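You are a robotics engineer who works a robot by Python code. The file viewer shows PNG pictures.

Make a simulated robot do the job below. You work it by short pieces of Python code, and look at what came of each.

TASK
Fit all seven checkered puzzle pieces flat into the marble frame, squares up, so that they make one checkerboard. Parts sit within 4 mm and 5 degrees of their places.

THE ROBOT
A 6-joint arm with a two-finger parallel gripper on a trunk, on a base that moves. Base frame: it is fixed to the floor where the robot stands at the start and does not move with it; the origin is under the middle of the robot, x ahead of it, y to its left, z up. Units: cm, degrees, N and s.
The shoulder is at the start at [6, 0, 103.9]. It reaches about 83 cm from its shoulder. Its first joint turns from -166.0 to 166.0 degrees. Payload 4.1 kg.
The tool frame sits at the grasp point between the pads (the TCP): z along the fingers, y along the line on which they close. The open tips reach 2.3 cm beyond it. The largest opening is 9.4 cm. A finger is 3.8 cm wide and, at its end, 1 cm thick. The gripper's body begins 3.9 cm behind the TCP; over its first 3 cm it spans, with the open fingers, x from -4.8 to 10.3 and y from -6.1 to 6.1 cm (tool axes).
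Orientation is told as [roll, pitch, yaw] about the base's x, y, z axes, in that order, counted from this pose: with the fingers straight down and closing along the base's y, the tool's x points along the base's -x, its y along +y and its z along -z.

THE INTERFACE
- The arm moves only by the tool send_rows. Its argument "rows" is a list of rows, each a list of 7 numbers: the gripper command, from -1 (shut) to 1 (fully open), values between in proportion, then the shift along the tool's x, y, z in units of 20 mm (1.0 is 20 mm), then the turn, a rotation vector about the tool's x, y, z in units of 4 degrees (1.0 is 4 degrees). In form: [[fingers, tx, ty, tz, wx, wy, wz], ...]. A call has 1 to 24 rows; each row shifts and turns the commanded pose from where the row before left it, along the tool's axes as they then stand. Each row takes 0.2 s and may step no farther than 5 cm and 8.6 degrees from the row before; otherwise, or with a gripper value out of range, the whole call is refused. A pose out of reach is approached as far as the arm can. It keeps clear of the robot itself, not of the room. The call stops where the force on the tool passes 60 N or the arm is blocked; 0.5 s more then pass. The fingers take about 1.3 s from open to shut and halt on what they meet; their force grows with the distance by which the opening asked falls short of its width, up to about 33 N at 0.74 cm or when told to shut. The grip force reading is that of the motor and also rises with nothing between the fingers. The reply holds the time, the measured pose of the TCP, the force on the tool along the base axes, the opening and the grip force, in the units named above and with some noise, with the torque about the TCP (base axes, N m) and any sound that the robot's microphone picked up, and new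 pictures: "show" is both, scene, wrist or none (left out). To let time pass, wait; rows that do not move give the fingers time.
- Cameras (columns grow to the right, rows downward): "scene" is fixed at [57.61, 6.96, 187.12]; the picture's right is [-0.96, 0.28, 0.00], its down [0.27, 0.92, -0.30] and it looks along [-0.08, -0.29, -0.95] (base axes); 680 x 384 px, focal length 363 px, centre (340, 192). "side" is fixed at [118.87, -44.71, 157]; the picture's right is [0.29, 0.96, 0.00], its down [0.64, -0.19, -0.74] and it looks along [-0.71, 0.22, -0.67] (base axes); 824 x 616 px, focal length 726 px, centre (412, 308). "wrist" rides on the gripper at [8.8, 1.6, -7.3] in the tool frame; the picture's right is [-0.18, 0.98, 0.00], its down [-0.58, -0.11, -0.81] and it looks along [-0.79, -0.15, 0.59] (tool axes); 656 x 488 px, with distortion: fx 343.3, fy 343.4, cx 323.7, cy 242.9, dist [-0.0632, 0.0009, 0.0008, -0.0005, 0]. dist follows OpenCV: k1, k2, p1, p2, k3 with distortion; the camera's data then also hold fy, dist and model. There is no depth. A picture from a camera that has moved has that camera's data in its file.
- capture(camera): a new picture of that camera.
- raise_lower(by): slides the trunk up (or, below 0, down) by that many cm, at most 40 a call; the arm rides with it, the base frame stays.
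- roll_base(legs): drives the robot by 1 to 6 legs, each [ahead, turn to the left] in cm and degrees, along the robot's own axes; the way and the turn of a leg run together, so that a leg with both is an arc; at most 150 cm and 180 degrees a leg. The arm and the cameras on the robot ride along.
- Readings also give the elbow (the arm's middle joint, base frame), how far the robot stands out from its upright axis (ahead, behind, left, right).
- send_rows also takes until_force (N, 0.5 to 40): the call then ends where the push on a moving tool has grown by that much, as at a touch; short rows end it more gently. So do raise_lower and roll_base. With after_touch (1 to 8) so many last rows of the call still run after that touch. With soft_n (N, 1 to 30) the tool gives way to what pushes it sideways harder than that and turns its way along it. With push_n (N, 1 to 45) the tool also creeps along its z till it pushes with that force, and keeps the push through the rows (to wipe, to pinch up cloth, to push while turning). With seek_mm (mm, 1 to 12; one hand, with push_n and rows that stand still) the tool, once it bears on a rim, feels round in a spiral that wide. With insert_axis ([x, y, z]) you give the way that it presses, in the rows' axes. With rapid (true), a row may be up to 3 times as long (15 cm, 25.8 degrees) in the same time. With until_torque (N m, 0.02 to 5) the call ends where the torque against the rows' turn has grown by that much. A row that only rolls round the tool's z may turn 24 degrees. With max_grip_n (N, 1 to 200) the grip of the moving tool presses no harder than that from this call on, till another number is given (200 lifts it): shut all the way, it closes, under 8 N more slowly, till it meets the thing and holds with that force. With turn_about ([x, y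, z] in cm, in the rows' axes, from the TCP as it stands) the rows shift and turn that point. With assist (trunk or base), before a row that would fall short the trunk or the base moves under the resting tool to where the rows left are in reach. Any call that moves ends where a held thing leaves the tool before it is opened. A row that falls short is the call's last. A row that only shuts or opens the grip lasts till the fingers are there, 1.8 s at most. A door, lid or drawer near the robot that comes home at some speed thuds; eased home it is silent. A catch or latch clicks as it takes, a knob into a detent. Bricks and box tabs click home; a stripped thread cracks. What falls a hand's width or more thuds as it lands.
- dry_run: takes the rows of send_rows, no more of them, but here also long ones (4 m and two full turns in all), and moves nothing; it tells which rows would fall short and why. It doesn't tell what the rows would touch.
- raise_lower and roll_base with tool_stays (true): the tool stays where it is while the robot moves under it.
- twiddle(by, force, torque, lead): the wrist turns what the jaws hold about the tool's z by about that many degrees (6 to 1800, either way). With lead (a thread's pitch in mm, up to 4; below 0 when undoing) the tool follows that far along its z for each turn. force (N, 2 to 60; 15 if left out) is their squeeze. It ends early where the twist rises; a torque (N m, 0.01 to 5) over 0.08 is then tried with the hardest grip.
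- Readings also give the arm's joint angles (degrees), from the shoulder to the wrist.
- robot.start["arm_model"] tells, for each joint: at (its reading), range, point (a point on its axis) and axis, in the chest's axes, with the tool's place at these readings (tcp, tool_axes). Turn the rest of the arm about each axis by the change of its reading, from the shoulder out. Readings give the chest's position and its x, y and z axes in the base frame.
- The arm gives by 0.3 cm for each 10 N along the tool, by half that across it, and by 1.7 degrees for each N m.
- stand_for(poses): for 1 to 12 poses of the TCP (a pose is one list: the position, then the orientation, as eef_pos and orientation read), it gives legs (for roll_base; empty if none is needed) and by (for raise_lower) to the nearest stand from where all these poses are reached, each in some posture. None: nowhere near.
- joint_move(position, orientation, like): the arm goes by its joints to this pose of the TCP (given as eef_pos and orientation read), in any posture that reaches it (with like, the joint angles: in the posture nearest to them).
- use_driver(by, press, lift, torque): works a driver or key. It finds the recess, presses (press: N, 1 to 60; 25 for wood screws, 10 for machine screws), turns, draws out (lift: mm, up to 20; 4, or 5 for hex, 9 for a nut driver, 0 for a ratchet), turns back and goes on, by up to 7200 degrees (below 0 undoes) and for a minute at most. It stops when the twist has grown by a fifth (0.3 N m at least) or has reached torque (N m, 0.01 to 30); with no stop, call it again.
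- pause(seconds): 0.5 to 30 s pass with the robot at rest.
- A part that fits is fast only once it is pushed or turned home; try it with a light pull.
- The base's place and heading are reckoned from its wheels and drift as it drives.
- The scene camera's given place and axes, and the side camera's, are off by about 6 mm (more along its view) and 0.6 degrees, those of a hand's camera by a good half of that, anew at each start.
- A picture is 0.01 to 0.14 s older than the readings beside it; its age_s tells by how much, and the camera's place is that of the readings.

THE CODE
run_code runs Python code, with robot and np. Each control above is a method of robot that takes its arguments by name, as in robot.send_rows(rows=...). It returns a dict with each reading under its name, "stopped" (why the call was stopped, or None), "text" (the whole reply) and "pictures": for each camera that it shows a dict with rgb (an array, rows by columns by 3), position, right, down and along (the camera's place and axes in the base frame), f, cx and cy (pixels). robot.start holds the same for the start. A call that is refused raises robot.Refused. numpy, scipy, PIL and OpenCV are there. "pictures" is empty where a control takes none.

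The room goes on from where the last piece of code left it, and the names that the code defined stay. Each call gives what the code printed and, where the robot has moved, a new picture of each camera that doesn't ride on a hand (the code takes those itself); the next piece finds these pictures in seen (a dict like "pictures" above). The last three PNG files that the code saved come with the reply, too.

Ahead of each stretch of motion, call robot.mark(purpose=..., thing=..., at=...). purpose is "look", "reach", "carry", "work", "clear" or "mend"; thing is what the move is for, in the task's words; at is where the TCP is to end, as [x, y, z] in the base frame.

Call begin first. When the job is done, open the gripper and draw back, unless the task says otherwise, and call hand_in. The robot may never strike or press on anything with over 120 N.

Request:
begin()

```text
The code runs in /workdir/runs/start0.
t: 0.0
eef_pos: [18.34, -35.05, 108.32]
orientation: [-0.1, 0.0, 0.0]
wrist_force: [-1.4, -0.1, -0.1]
moment: [-0.02, 0.02, -0.01]
grip_width: 9.44
grasp_force: 0.1
joint angles: [70.6, 1.7, 0.0, 109.8, 0.0, 68.5, -70.6]
elbow: [7.37, -4.31, 135.01]
trunk travel left (down, up): [-46.9, 12.1]
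robot x, y, heading: [0.08, 0.01, 0.3]
stands out: [25.5, 25.5, 26.8, 41.2]
chest position: [-0.08, -0.07, 103.84]
chest axes: [[1.0, 0.0, 0.0], [0.0, 1.0, 0.0], [0.0, 0.0, 1.0]]
at 0 s; pictures: scene, side
```

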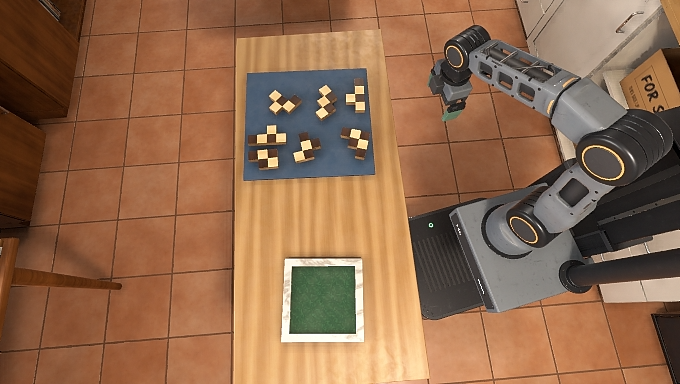

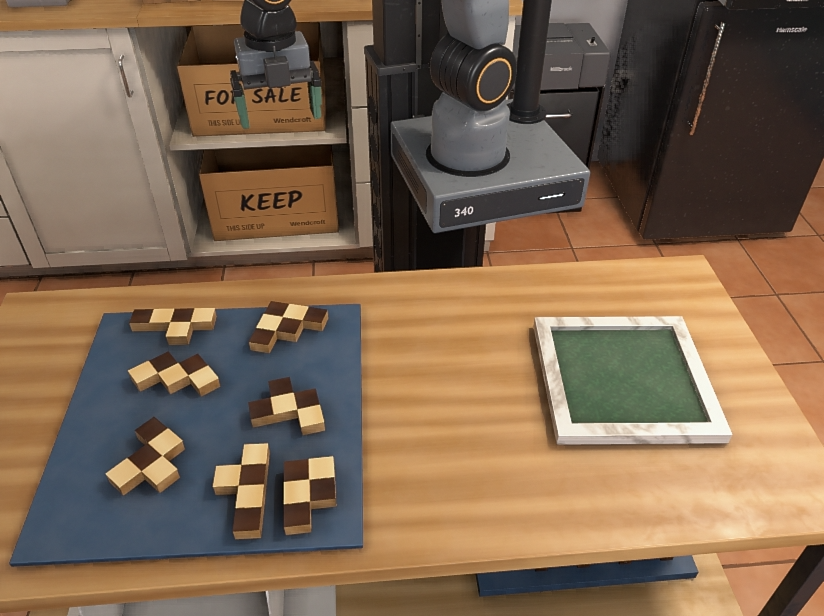

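```python
from PIL import Image
import cv2, json
print(robot.start.keys())
print(robot.start['arm_model'])
P0=robot.start['pictures']
for k,v in P0.items():
    print(k,{a:b for a,b in v.items() if a!='rgb'})
def avg(cam,n=8):
    ims=[];
    for i in range(n):
        r=robot.capture(camera=cam); p=r['pictures'][cam]; ims.append(p['rgb'].astype(float))
    p=dict(p); p['rgb']=np.clip(np.mean(ims,0)+.5,0,255).astype(np.uint8); return p
SC=avg('scene'); SD=avg('side')
def crop(p,x0,y0,x1,y1,s,name):
    im=p['rgb'] if isinstance(p,dict) else p
    c=cv2.resize(im[y0:y1,x0:x1],None,fx=s,fy=s,interpolation=cv2.INTER_CUBIC)
    Image.fromarray(c).save(name)
crop(SC,235,55,390,190,7,'a.png')
crop(SD,90,285,370,555,4,'b.png')
W=robot.capture(camera='wrist')['pictures']['wrist']
print({a:b for a,b in W.items() if a!='rgb'})
Image.fromarray(W['rgb']).save('c.png')
```

```text
dict_keys(['stopped', 'text', 't', 'eef_pos', 'orientation', 'wrist_force', 'moment', 'grip_width', 'grasp_force', 'joint angles', 'elbow', 'trunk travel left (down, up)', 'robot x, y, heading', 'stands out', 'chest position', 'chest axes', 'pictures', 'arm_model'])
{'at': [70.63, 1.68, 0.0, 109.83, 0.0, 68.49, -70.63], 'range': [[-164.0, 164.0], [-84.0, 118.0], [0.0, 0.0], [2.0, 147.0], [-164.0, 164.0], [-115.0, 115.0], [-172.0, 172.0]], 'point': [[6.0, 0.0, -16.08], [6.0, 0.0, 0.01], [6.1, -0.26, 9.37], [7.51, -4.28, 31.1], [11.28, -14.99, 30.52], [18.35, -35.1, 22.12], [18.34, -35.1, 15.12]], 'axis': [[0.0, 0.0, -1.0], [0.9434, 0.3317, 0.0], [0.0, 0.0, 0.0], [0.9434, 0.3317, 0.0], [0.3086, -0.8777, -0.3667], [0.9434, 0.3317, -0.0001], [-0.0001, 0.0, -1.0]], 'slides': [False, False, False, False, False, False, False], 'tcp': [18.34, -35.1, 4.42], 'tool_axes': [[-1.0, 0.0, 0.0001], [0.0, 1.0, 0.0], [-0.0001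, 0.0, -1.0]]}
scene {'position': array([ 57.61,   6.96, 187.12]), 'right': array([-0.96  ,  0.2798,  0.    ]), 'down': array([ 0.267 ,  0.916 , -0.2994]), 'along': array([-0.0838, -0.2874, -0.9541]), 'f': 363.0, 'cx': 340.0, 'cy': 192.0, 'age_s': 0.09}
wrist {'position': array([  9.38, -33.43, 115.56]), 'right': array([0.1837, 0.983 , 0.0014]), 'down': array([ 0.5812, -0.1097,  0.8063]), 'along': array([ 0.7927, -0.1473, -0.5915]), 'f': 343.3, 'cx': 323.7, 'cy': 242.9, 'fy': 343.4, 'dist': array([-0.0632,  0.0009,  0.0008, -0.0005,  0.    ]), 'model': 'radial', 'age_s': 0.038}
side {'position': array([118.87, -44.71, 157.  ]), 'right': array([0.2905, 0.9569, 0.    ]), 'down': array([ 0.6417, -0.1948, -0.7418]), 'along': array([-0.7098,  0.2155, -0.6707]), 'f': 725.8, 'cx': 412.0, 'cy': 308.0, 'age_s': 0.098}
{'position': array([  9.38, -33.43, 115.56]), 'right': array([0.1837, 0.983 , 0.0014]), 'down': array([ 0.5812, -0.1097,  0.8063]), 'along': array([ 0.7927, -0.1473, -0.5915]), 'f': 343.3, 'cx': 323.7, 'cy': 242.9, 'fy': 343.4, 'dist': array([-0.0632,  0.0009,  0.0008, -0.0005,  0.    ]), 'model': 'radial', 'age_s': 0.038}
at 0 s; pictures: a.png, b.png, c.png
```

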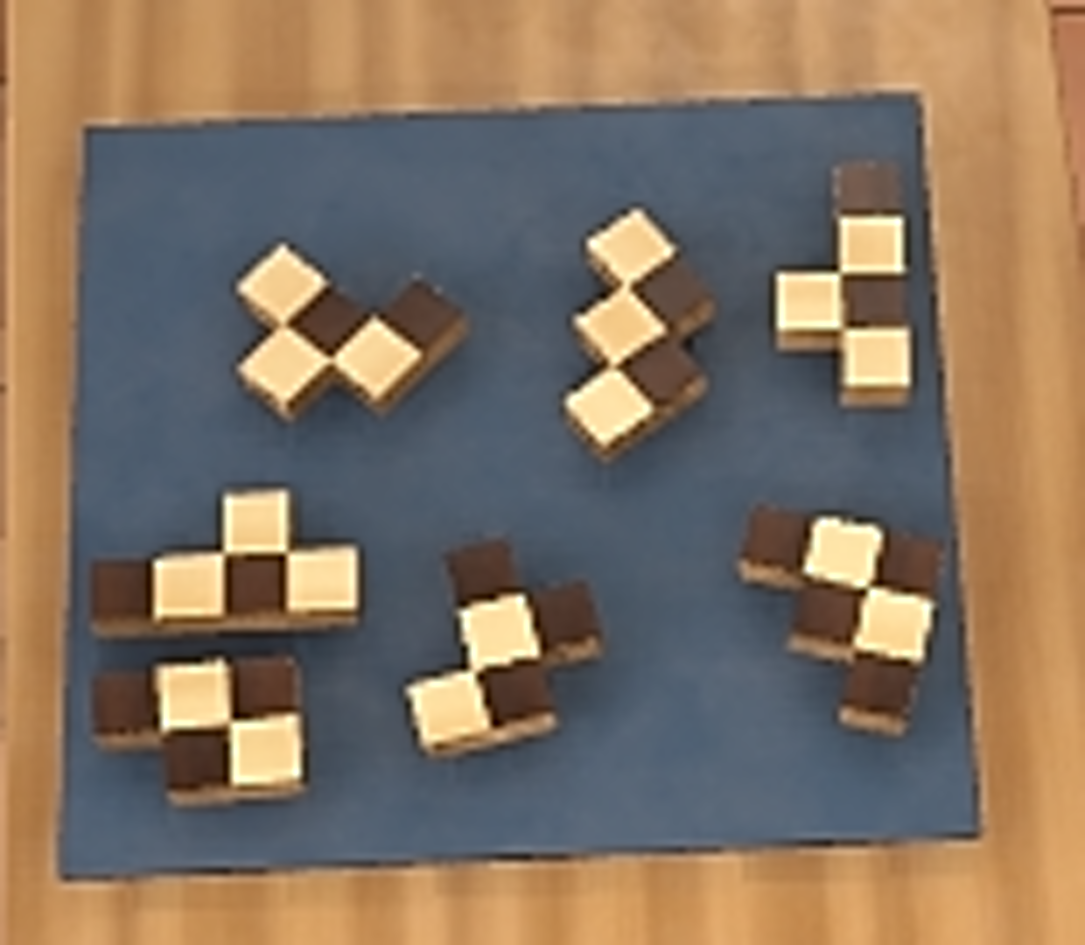

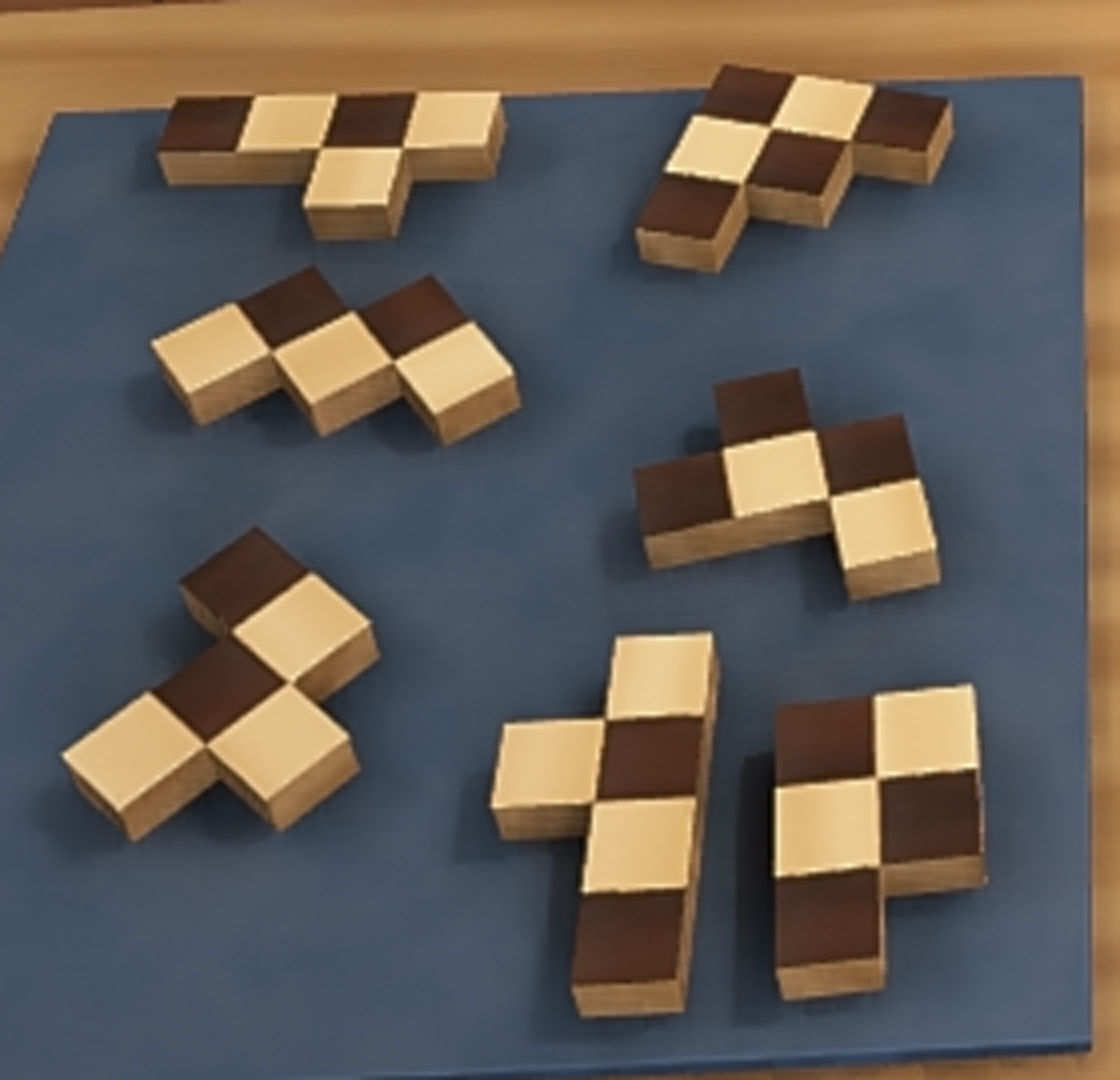

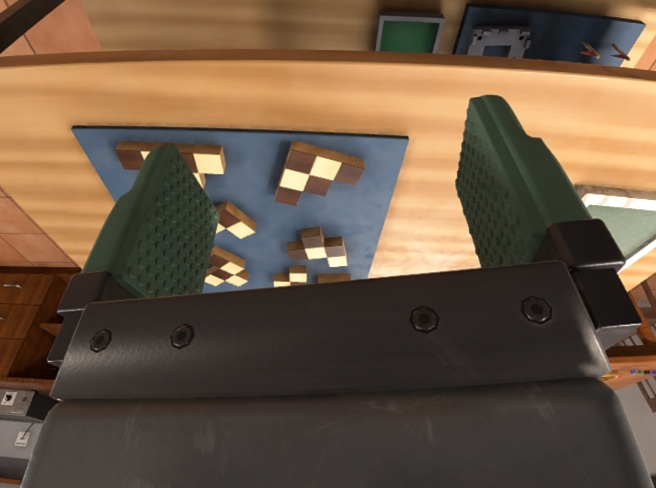

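```python
crop(SC,270,245,380,355,9,'a.png')
crop(SD,520,300,750,460,5,'b.png')
def ray(p,u,v):
    if 'dist' in p:
        K=np.array([[p['f'],0,p['cx']],[0,p['fy'],p['cy']],[0,0,1]])
        x,y=cv2.undistortPoints(np.array([[[u,v]]],float),K,p['dist'])[0,0]
    else: x,y=(u-p['cx'])/p['f'],(v-p['cy'])/p['f']
    d=p['along']+x*p['right']+y*p['down']; return np.array(p['position']),d/np.linalg.norm(d)
def tri(*rs):
    A=0;b=0
    for o,d in rs:
        M=np.eye(3)-np.outer(d,d);A=A+M;b=b+M@o
    X=np.linalg.solve(A,b); return X,[np.linalg.norm(np.cross(X-o,d)) for o,d in rs]
sc=lambda u,v:(235+(u+.5)/7-.5,55+(v+.5)/7-.5)
sd=lambda u,v:(90+(u+.5)/4-.5,285+(v+.5)/4-.5)
prs=[((284,325),(207,745)),((333,363),(290,683)),((625,287),(272,352)),((617,365),(393,361)),((841,272),(320,148)),((843,328),(402,147)),((876,589),(770,125)),((474,670),(829,497)),((224,553),(594,802)),((290,550),(606,717)),((230,721),(877,777)),((980,835),(1081,77)),((919,93),(54,114)),((60,877),(1091,1042))]
for a,b in prs:
    X,e=tri(ray(SC,*sc(*a)),ray(SD,*sd(*b))); print(X.round(2),np.round(e,2))
```

```text
[ 59.88 -60.57  83.26] [0.49 0.49]
[ 58.15 -58.08  83.12] [0.5 0.5]
[ 44.11 -57.94  83.54] [0.52 0.52]
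[ 45.57 -54.07  83.42] [0.46 0.46]
[ 34.22 -55.82  83.64] [0.51 0.51]
[ 34.99 -52.94  83.62] [0.5 0.5]
[ 37.43 -39.81  83.41] [0.43 0.43]
[ 55.77 -40.94  83.43] [0.36 0.36]
[ 65.19 -49.74  83.24] [0.34 0.34]
[ 62.29 -49.01  83.32] [0.35 0.35]
[ 66.76 -41.55  83.3 ] [0.28 0.28]
[ 36.25 -27.76  81.74] [0.35 0.35]
[ 27.16 -65.65  81.68] [0.63 0.63]
[ 75.83 -37.34  81.14] [0.24 0.24]
at 0 s; pictures: a.png, b.png
```

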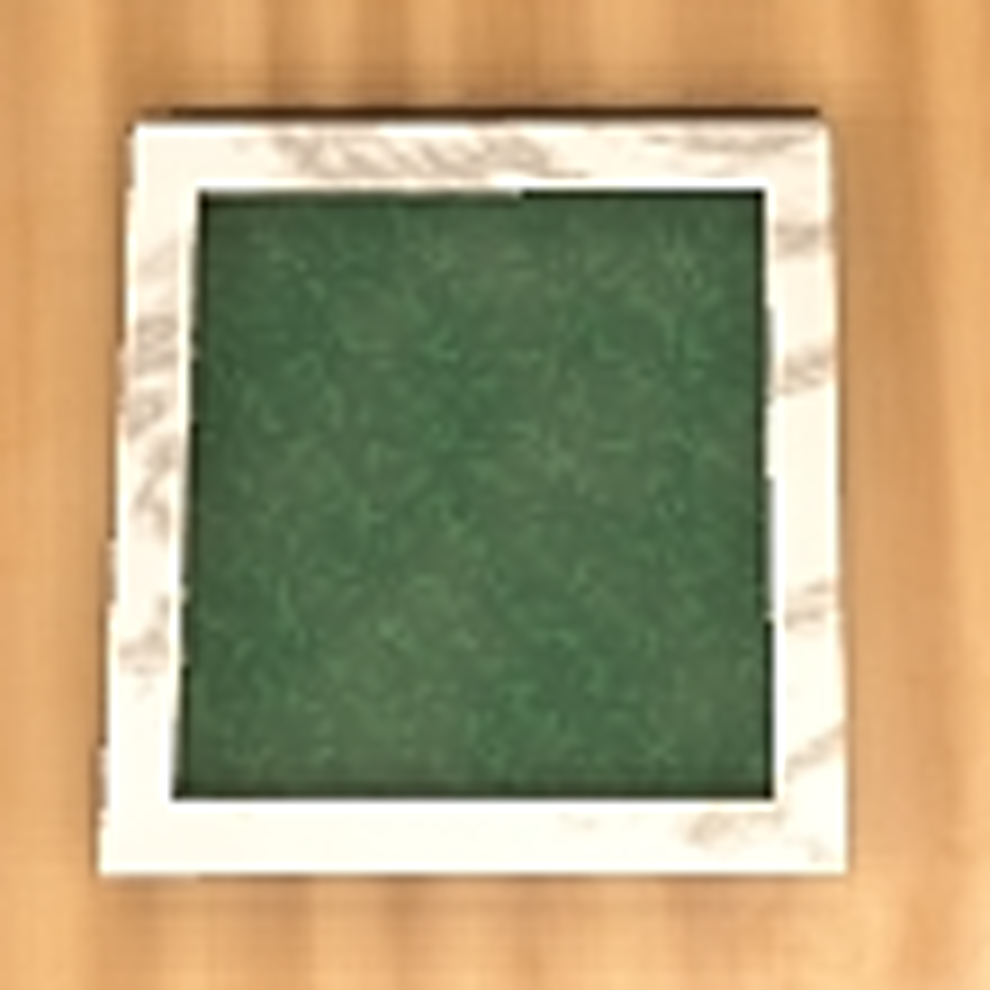

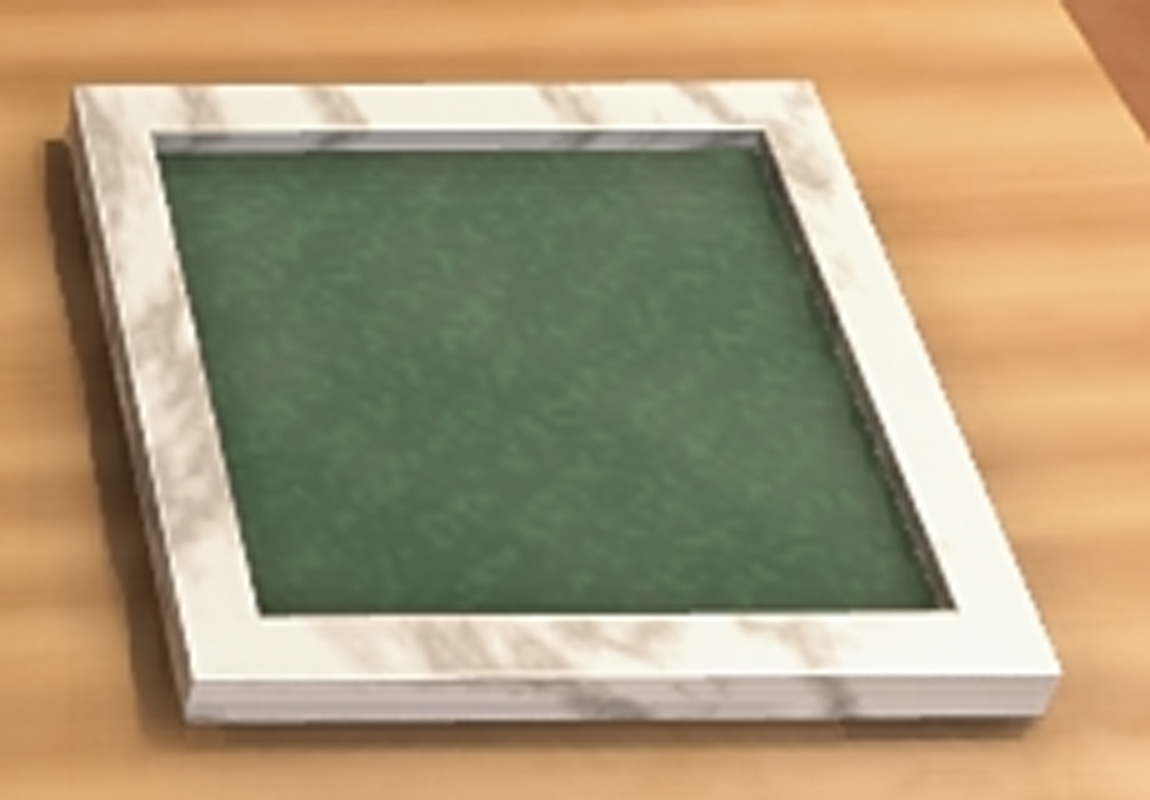

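```python
sc2=lambda u,v:(270+(u+.5)/9-.5,245+(v+.5)/9-.5)
sd2=lambda u,v:(520+(u+.5)/5-.5,300+(v+.5)/5-.5)
FI=[((767,189),(151,131)),((776,800),(765,128)),((171,800),(959,609)),((198,191),(258,614))]
FO=[((829,121),(74,87)),((849,874),(812,81)),((99,875),(1061,673)),((134,124),(194,680))]
for L in (FI,FO):
    Xs=[]
    for a,b in L:
        X,e=tri(ray(SC,*sc2(*a)),ray(SD,*sd2(*b))); print(X.round(2),np.round(e,2)); Xs.append(X)
    print([np.linalg.norm(Xs[i]-Xs[i-1]).round(2) for i in range(4)], np.mean(Xs,0))
def onz(p,u,v,z):
    o,d=ray(p,u,v); return o+d*(z-o[2])/d[2]
# cell centres in side crop, colour (1=light)
cells={
'Ya':[((207,123),0),((287,122),1),((369,120),0),((451,119),1),((355,177),1)],
'S':[((747,94),0),((824,106),1),((903,118),0),((718,149),1),((797,162),0),((689,206),0)],
'W':[((211,348),1),((295,309),0),((333,356),1),((414,318),0),((455,367),1)],
'Fa':[((762,407),0),((775,473),1),((685,493),0),((868,456),0),((881,525),1)],
'Fb':[((245,579),0),((302,628),1),((219,688),0),((135,750),1),((280,741),1)],
'Yb':[((660,675),1),((651,757),0),((640,844),1),((629,937),0),((550,763),1)],
'P':[((825,741),0),((925,731),1),((932,817),0),((828,826),1),((829,916),0)]}
PC={}
for k,L in cells.items():
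    X=np.array([onz(SD,*sd(*a),83.4)[:2] for a,c in L]); col=[c for a,c in L]
    d=X[:,None]-X[None]; n=np.linalg.norm(d,axis=2); m=(n>2)&(n<3.6)
    th=np.angle(np.mean(np.exp(4j*np.arctan2(d[m][:,1],d[m][:,0]))))/4
    R=np.array([[np.cos(th),-np.sin(th)],[np.sin(th),np.cos(th)]])
    g=np.round((X-X[0])@R/n[m].mean()).astype(int)
    o=(X-3.0*g@R.T).mean(0)
    PC[k]=dict(g=[tuple(map(int,a)) for a in g],col=col,pose=np.array([o[0],o[1],th]))
    print(k,n[m].mean().round(3),o.round(2),np.degrees(th).round(1),PC[k]['g'],col)
def rot(g,r):
    for _ in range(r%4): g=[(-b,a) for a,b in g]
    return g
sols=[]
names=list(PC)
def places(k,par):
    out=[]
    for r in range(4):
        g=rot(PC[k]['g'],r)
        for i in range(6):
            for j in range(6):
                c=[(a+i,b+j) for a,b in g]
                if all(0<=a<6 and 0<=b<6 for a,b in c) and (c[0][0]+c[0][1]+par)%2==PC[k]['col'][0]: out.append((r,i,j,frozenset(c)))
    return out
for par in (0,1):
    pl={k:places(k,par) for k in names}
    def rec(used,occ):
        if len(used)==7: sols.append(dict(used)); return
        e=next((a,b) for a in range(6) for b in range(6) if (a,b) not in occ)
        for k in names:
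            if k in used: continue
            for p in pl[k]:
                if e in p[3] and not (p[3]&occ):
                    used[k]=p; rec(used,occ|p[3]); del used[k]
    rec({},frozenset())
print(len(sols))
def show(s):
    for a in range(5,-1,-1):
        print(' '.join('%-3s'%next(k for k in s if (a,b) in s[k][3]) for b in range(5,-1,-1)))
for s in sols: show(s); print({k:v[:3] for k,v in s.items()}); print()
```

```text
[50.44 -2.46 83.07] [0.19 0.19]
[55.5  14.87 83.08] [0.04 0.04]
[72.8   9.86 82.99] [0.01 0.01]
[67.64 -7.41 82.8 ] [0.16 0.16]
[np.float64(17.9), np.float64(18.05), np.float64(18.01), np.float64(18.02)] [61.5950958   3.71347711 82.98565397]
[47.98 -3.89 83.07] [0.14 0.14]
[54.01 17.43 82.97] [0.04 0.04]
[75.33 11.24 82.89] [0.06 0.06]
[69.1  -9.97 82.83] [0.12 0.12]
[np.float64(21.98), np.float64(22.16), np.float64(22.19), np.float64(22.11)] [61.60596021  3.70302514 82.94054176]
Ya 3.041 [ 30.87 -60.24] -14.9 [(0, 0), (0, 1), (0, 2), (0, 3), (1, 2)] [0, 1, 0, 1, 1]
S 3.096 [ 35.15 -40.67] -29.1 [(0, 0), (0, 1), (0, 2), (1, 0), (1, 1), (2, 0)] [0, 1, 0, 1, 0, 0]
W 2.985 [ 42.69 -60.33] 21.7 [(0, 0), (0, 1), (1, 1), (1, 2), (2, 2)] [1, 0, 1, 0, 1]
Fa 3.022 [ 50.97 -42.64] -1.8 [(0, 0), (1, 0), (1, -1), (1, 1), (2, 1)] [0, 1, 0, 0, 1]
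Fb 3.025 [ 53.4  -59.65] 33.1 [(0, 0), (1, 0), (1, -1), (1, -2), (2, -1)] [0, 1, 0, 1, 1]
Yb 3.045 [ 61.05 -47.51] -13.1 [(0, 0), (1, 0), (2, 0), (3, 0), (1, -1)] [1, 0, 1, 0, 1]
P 3.052 [ 64.96 -43.01] -9.4 [(0, 0), (0, 1), (1, 1), (1, 0), (2, 0)] [0, 1, 0, 1, 0]
4
P   P   S   S   S   W  
P   P   S   S   W   W  
P   Fb  S   W   W   Yb 
Fb  Fb  Fb  Fa  Yb  Yb 
Fb  Ya  Fa  Fa  Fa  Yb 
Ya  Ya  Ya  Ya  Fa  Yb 
{'Yb': (2, 3, 0), 'Fa': (2, 2, 2), 'Ya': (0, 0, 2), 'Fb': (0, 1, 5), 'W': (1, 5, 0), 'S': (2, 5, 3), 'P': (2, 5, 5)}

Yb  Fa  Ya  Ya  Ya  Ya 
Yb  Fa  Fa  Fa  Ya  Fb 
Yb  Yb  Fa  Fb  Fb  Fb 
Yb  W   W   S   Fb  P  
W   W   S   S   P   P  
W   S   S   S   P   P  
{'P': (0, 0, 0), 'S': (0, 0, 2), 'W': (3, 0, 5), 'Fb': (2, 4, 0), 'Yb': (0, 2, 5), 'Fa': (0, 3, 3), 'Ya': (2, 5, 3)}

W   W   Yb  Yb  Yb  Yb 
S   W   W   Yb  Fa  Fa 
S   S   W   Fa  Fa  Ya 
S   S   S   Fb  Fa  Ya 
P   P   Fb  Fb  Ya  Ya 
P   P   P   Fb  Fb  Ya 
{'Ya': (1, 3, 0), 'Fb': (1, 0, 1), 'P': (3, 0, 5), 'Fa': (3, 3, 2), 'S': (3, 2, 5), 'W': (2, 5, 5), 'Yb': (3, 5, 3)}

Ya  Fb  Fb  P   P   P  
Ya  Ya  Fb  Fb  P   P  
Ya  Fa  Fb  S   S   S  
Ya  Fa  Fa  W   S   S  
Fa  Fa  Yb  W   W   S  
Yb  Yb  Yb  Yb  W   W  
{'W': (0, 0, 0), 'Yb': (1, 0, 2), 'S': (1, 3, 0), 'Fa': (1, 2, 3), 'Ya': (3, 2, 5), 'Fb': (3, 5, 4), 'P': (1, 5, 0)}
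at 0 s; pictures: none, as the robot has not moved
```

```python
crop(SC,340,0,680,384,3,'a.png')
crop(SD,200,0,640,300,3,'b.png')
crop(SD,0,500,824,616,2,'c.png')
print('table edge scene',[onz(SC,*a,81.2).round(1) for a in [(380,30),(405,205),(428,378),(237,38),(232,378)]])
print('table edge side',[onz(SD,*a,81.2).round(1) for a in [(5,293),(704,255)]])
def height(p,top,bot,z):
    X=onz(p,*top,z); o,d=ray(p,*bot); t=np.dot((X-o)[:2],d[:2])/np.dot(d[:2],d[:2]); return z-(o+t*d)[2]
print('piece h',[height(SD,sd(*a),sd(*b),83.4).round(2) for a,b in [((572,985),(582,1016)),((776,968),(783,1001)),((118,806),(133,842)),((437,412),(446,447))]])
print('frame depth',height(SD,sd2(151,131),sd2(159,154),83.0),'frame h',height(SD,sd2(1061,673),sd2(1043,716),83.0))
r=robot.capture(camera='wrist'); print(r['text'])
E=np.array([np.r_[(r:=robot.capture(camera='wrist'))['pictures']['wrist']['position'],r['pictures']['wrist']['along']] for i in range(10)]); print(E)
print(robot.stand_for(poses=[[58,-59,85,0,0,0],[65,-48,85,0,0,0],[67,-42,85,0,0,0],[68,9,85,0,0,0],[56,11,85,0,0,0]]))
```

```text
table edge scene [array([ 17.8, -78.9,  81.2]), array([ 30.6, -15.5,  81.2]), array([40.4, 30.8, 81.2]), array([ 67.3, -89.8,  81.2]), array([90. , 16.4, 81.2])]
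table edge side [array([ 16.4, -81.4,  81.2]), array([40.2, 30.9, 81.2])]
piece h [np.float64(1.66), np.float64(1.75), np.float64(1.84), np.float64(1.77)]
frame depth 0.8584122213838583 frame h 1.7394298348069555
taken
[[  9.38   -33.43   115.56     0.7927  -0.1473  -0.5915]
 [  9.38   -33.43   115.56     0.7927  -0.1473  -0.5915]
 [  9.38   -33.43   115.56     0.7927  -0.1473  -0.5915]
 [  9.38   -33.43   115.56     0.7927  -0.1473  -0.5915]
 [  9.38   -33.43   115.56     0.7927  -0.1473  -0.5915]
 [  9.38   -33.43   115.56     0.7927  -0.1473  -0.5915]
 [  9.38   -33.43   115.56     0.7927  -0.1473  -0.5915]
 [  9.38   -33.43   115.56     0.7927  -0.1473  -0.5915]
 [  9.38   -33.43   115.56     0.7927  -0.1473  -0.5915]
 [  9.38   -33.43   115.56     0.7927  -0.1473  -0.5915]]
{'stopped': None, 'text': 'legs: None\nby: None', 'legs': None, 'by': None, 'pictures': {}}
at 0 s; pictures: scene, side, a.png, b.png, c.png
```

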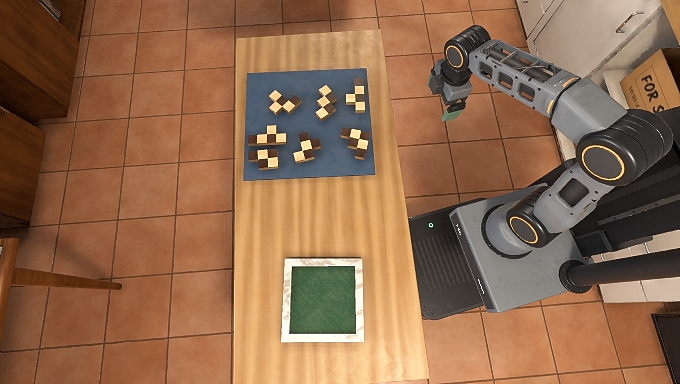

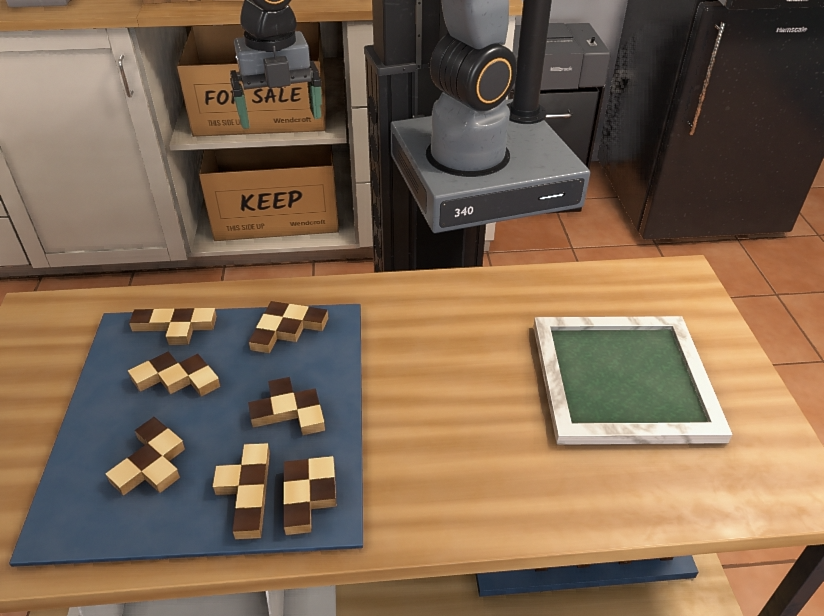

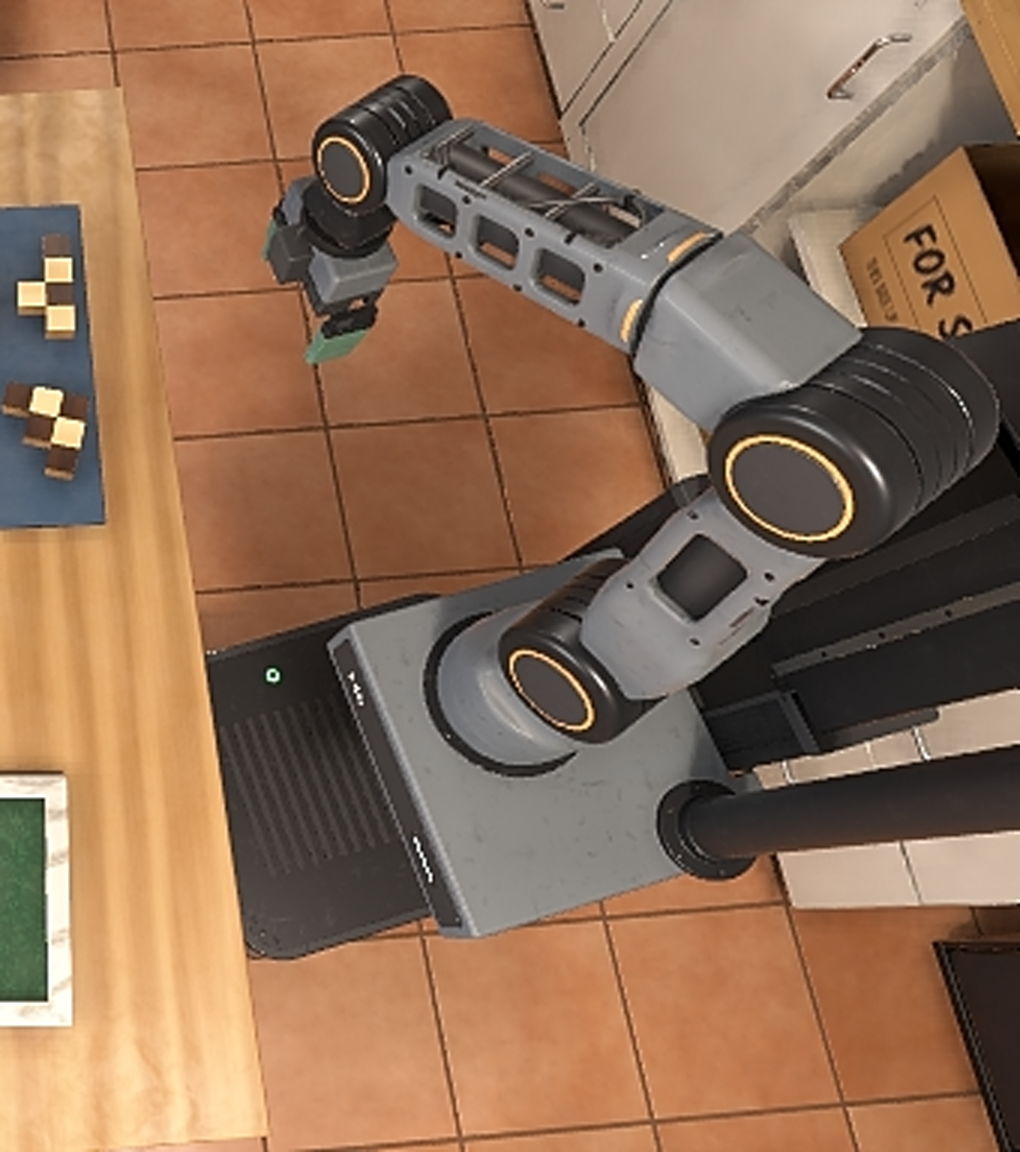

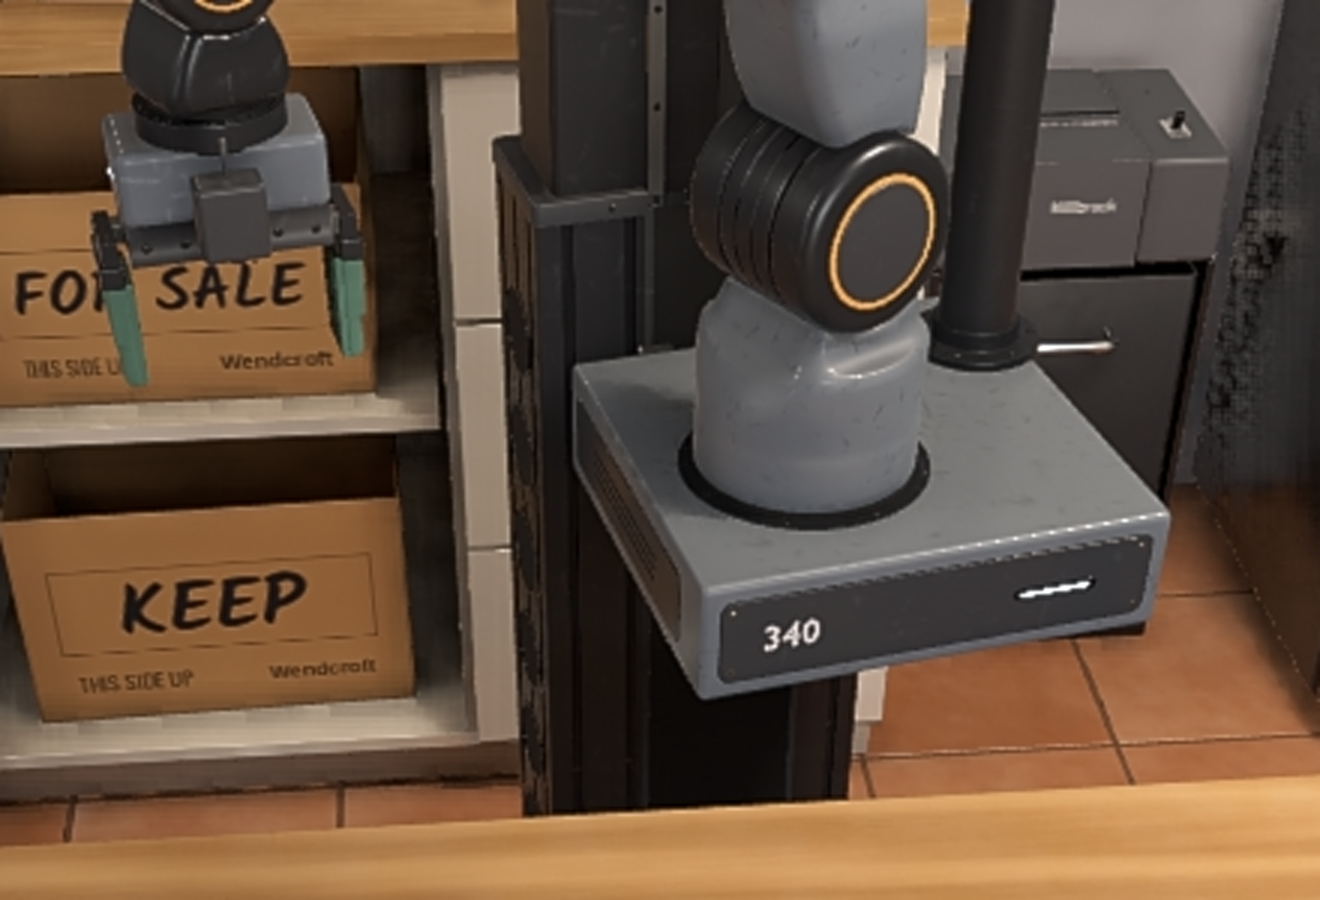

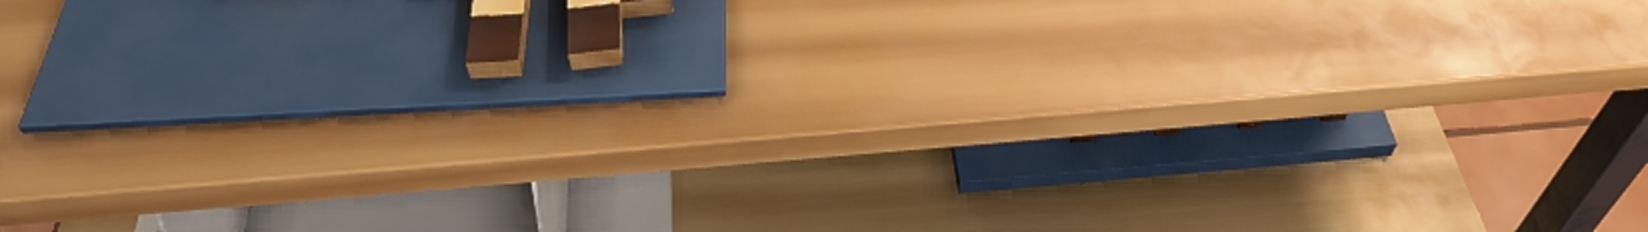

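```python
ta=np.radians(-11.9); U=np.array([np.cos(ta),np.sin(ta),0]); V=np.array([-np.sin(ta),np.cos(ta),0])
uv=lambda X:np.array([X@U,X@V,X[2]]).round(1)
print('table',[uv(onz(SC,*a,81.2)) for a in [(380,30),(405,205),(428,378),(237,38),(232,378)]],[uv(onz(SD,*a,81.2)) for a in [(5,293),(704,255),(400,565)]])
for z in (10,15,20,25,30,35,40,45):
    print(z,'shelf end L',uv(onz(SD,717,555,z)),uv(onz(SD,742,615,z)),'R',uv(onz(W,79,1,z)),uv(onz(W,102,49,z)))
a3=lambda u,v:(340+(u+.5)/3-.5,(v+.5)/3-.5)
for z in (10,15,20,25,30,35):
    print(z,'base',[onz(SC,*a3(*a),z).round(1) for a in [(208,655),(425,595),(247,940),(285,958),(425,920)]])
print('cabinet foot',[uv(onz(SD,*a,0)) for a in [(5,279),(200,268),(370,260),(650,242),(820,226)]])
print('cabinet foot sc',[uv(onz(SC,*a3(*a),0)) for a in [(527,10),(562,130),(675,490)]])
b3=lambda u,v:(200+(u+.5)/3-.5,(v+.5)/3-.5)
for a,b in [((345,630),(703,592)),((472,935),(1167,515)),((328,645),(700,697))]:
    print('chest',tri(ray(SC,*a3(*a)),ray(SD,*b3(*b))))
W=avg('wrist'); crop(W,0,0,656,244,2,'a.png')
for ps in ([[58,-59,85,0,0,0]],[[67,-42,85,0,0,0]],[[68,9,85,0,0,0]],[[67,-42,85,0,0,0],[66,7,85,0,0,0]],[[56,-58,85,0,0,0],[62,4,85,0,0,0]],[[56,-58,85,0,0,0],[66,7,85,0,0,0]]):
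    print(ps,robot.stand_for(poses=ps)['text'])
```

```text
table [array([ 33.6, -73.6,  81.2]), array([33.1, -8.8, 81.2]), array([33.2, 38.5, 81.2]), array([ 84.3, -74. ,  81.2]), array([84.7, 34.6, 81.2])] [array([ 32.8, -76.3,  81.2]), array([33. , 38.5, 81.2]), array([ 84.6, -17. ,  81.2])]
10 shelf end L [49.9 54.5 10. ] [63.3 54.3 10. ] R [ 48.8 -97.1  10. ] [ 62.2 -96.5  10. ]
15 shelf end L [52.5 52.  15. ] [65.4 51.8 15. ] R [ 47.2 -94.   15. ] [ 60.1 -93.4  15. ]
20 shelf end L [55.  49.5 20. ] [67.5 49.3 20. ] R [ 45.7 -90.9  20. ] [ 57.9 -90.3  20. ]
25 shelf end L [57.6 47.  25. ] [69.6 46.8 25. ] R [ 44.1 -87.7  25. ] [ 55.7 -87.2  25. ]
30 shelf end L [60.2 44.5 30. ] [71.8 44.3 30. ] R [ 42.6 -84.6  30. ] [ 53.5 -84.1  30. ]
35 shelf end L [62.7 42.  35. ] [73.9 41.8 35. ] R [ 41.  -81.4  35. ] [ 51.3 -81.   35. ]
40 shelf end L [65.3 39.5 40. ] [76.  39.3 40. ] R [ 39.5 -78.3  40. ] [ 49.1 -77.8  40. ]
45 shelf end L [67.9 37.  45. ] [78.1 36.8 45. ] R [ 37.9 -75.1  45. ] [ 46.9 -74.7  45. ]
10 base [array([ 12.7, -23.7,  10. ]), array([-26.1, -23.2,  10. ]), array([22. , 20.6, 10. ]), array([17.3, 24.7, 10. ]), array([-5.5, 25.6, 10. ])]
15 base [array([ 14. , -22.8,  15. ]), array([-23.7, -22.4,  15. ]), array([23. , 20.2, 15. ]), array([18.5, 24.2, 15. ]), array([-3.7, 25. , 15. ])]
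20 base [array([ 15.3, -21.9,  20. ]), array([-21.4, -21.5,  20. ]), array([24. , 19.8, 20. ]), array([19.6, 23.7, 20. ]), array([-1.9, 24.5, 20. ])]
25 base [array([ 16.5, -21.1,  25. ]), array([-19. , -20.6,  25. ]), array([25.1, 19.4, 25. ]), array([20.7, 23.2, 25. ]), array([-0.1, 24. , 25. ])]
30 base [array([ 17.8, -20.2,  30. ]), array([-16.6, -19.8,  30. ]), array([26.1, 19.1, 30. ]), array([21.9, 22.7, 30. ]), array([ 1.6, 23.5, 30. ])]
35 base [array([ 19.1, -19.3,  35. ]), array([-14.3, -18.9,  35. ]), array([27.1, 18.7, 35. ]), array([23. , 22.2, 35. ]), array([ 3.4, 22.9, 35. ])]
cabinet foot [array([ -73.9, -139.7,    0. ]), array([-74.2, -74.9,   0. ]), array([-73.5, -16.5,   0. ]), array([-75.2,  84. ,   0. ]), array([-79.3, 149.6,   0. ])]
cabinet foot sc [array([ -72.1, -158.8,    0. ]), array([ -72.5, -127.6,    0. ]), array([-74.9, -47.2,   0. ])]
chest (array([18.37081119, -9.61041447, 86.50497796]), [np.float64(0.6189242922167356), np.float64(0.6189242922167211)])
chest (array([18.23379071, 19.71095208, 86.59293374]), [np.float64(0.15294717355127063), np.float64(0.15294717355127246)])
chest (array([17.76557161, -9.65822702, 78.7180928 ]), [np.float64(0.387117159928227), np.float64(0.38711715992822343)])
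[[58, -59, 85, 0, 0, 0]] legs: [[0.0, 80.5], [-45.62, 0.0], [0.0, -80.5]]
by: 0.0
[[67, -42, 85, 0, 0, 0]] legs: None
by: None
[[68, 9, 85, 0, 0, 0]] legs: [[0.0, 63.4], [16.77, 0.0], [0.0, -78.4]]
by: 0.0
[[67, -42, 85, 0, 0, 0], [66, 7, 85, 0, 0, 0]] legs: [[0.0, -11.3], [114.73, 0.0], [0.0, -78.7]]
by: 0.0
[[56, -58, 85, 0, 0, 0], [62, 4, 85, 0, 0, 0]] legs: None
by: None
[[56, -58, 85, 0, 0, 0], [66, 7, 85, 0, 0, 0]] legs: None
by: None
at 0 s; pictures: scene, side, a.png
```

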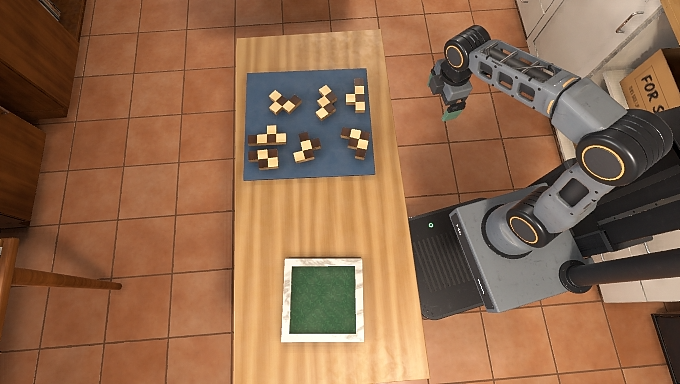

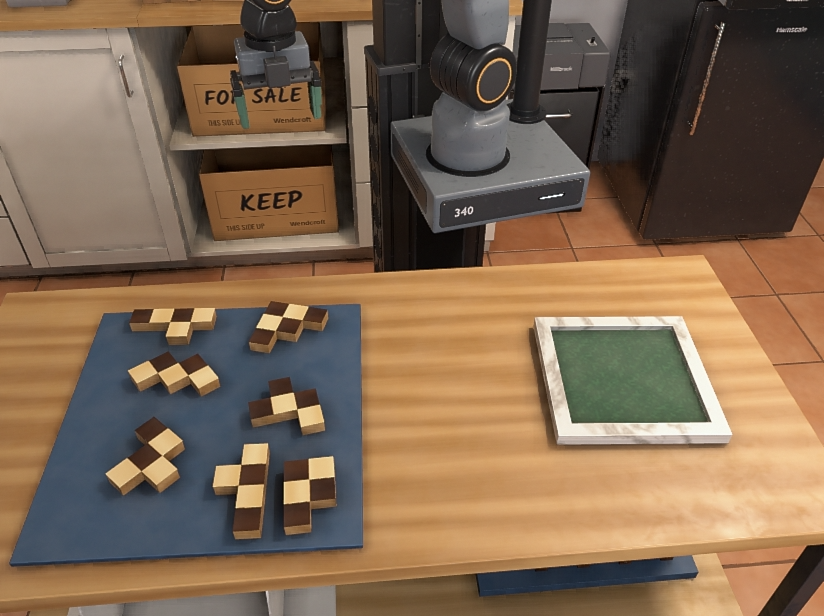

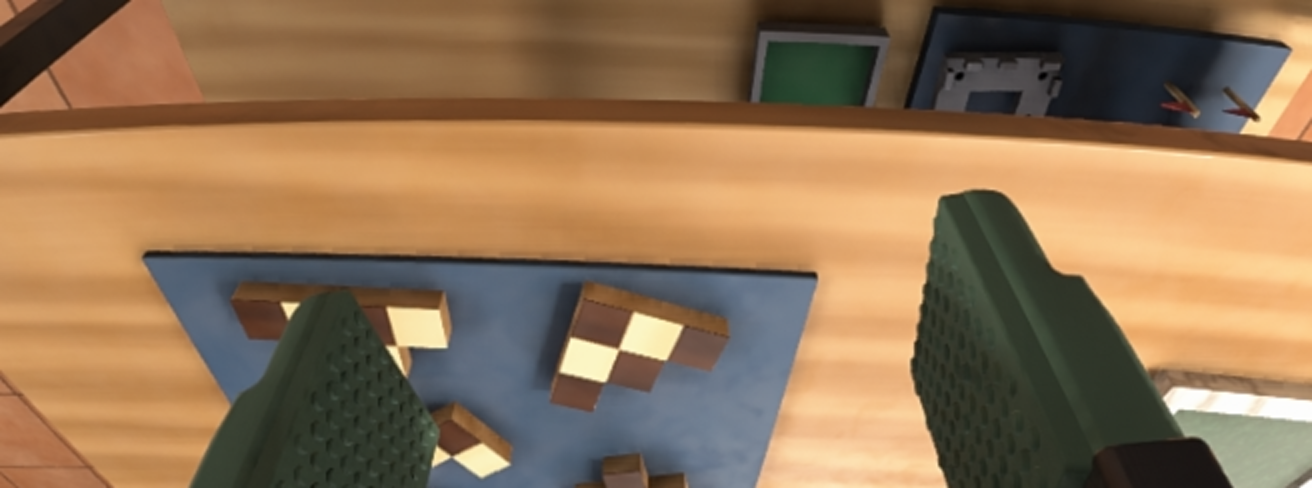

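```python
crop(W,430,80,590,280,6,'a.png'); crop(W,80,125,240,305,6,'b.png')
from scipy.spatial.transform import Rotation as Rot
R0=np.diag([-1.,1,-1])
def Rof(o): return Rot.from_euler('xyz',o,degrees=True).as_matrix()@R0
st=robot.start
Rt=Rof(st['orientation']); pt=np.array(st['eef_pos'])
print(st['orientation'],st['eef_pos'])
print(Rt.T@(W['position']-pt),Rt.T@W['right'],Rt.T@W['down'],Rt.T@W['along'])
print(robot.dry_run(rows=[[1,-10,0,5,0,0,0]]))
```

```text
[-0.1, 0.0, 0.0] [18.34, -35.05, 108.32]
[ 8.96        1.60736136 -7.2428164 ] [-0.1837      0.98299606 -0.00311566] [-0.5812     -0.11110709 -0.80610731] [-0.7927     -0.14626741  0.59175619]
{'stopped': None, 'text': 'every row is in reach', 'every row is in reach': '', 'pictures': {}}
at 0 s; pictures: scene, side, a.png, b.png
```

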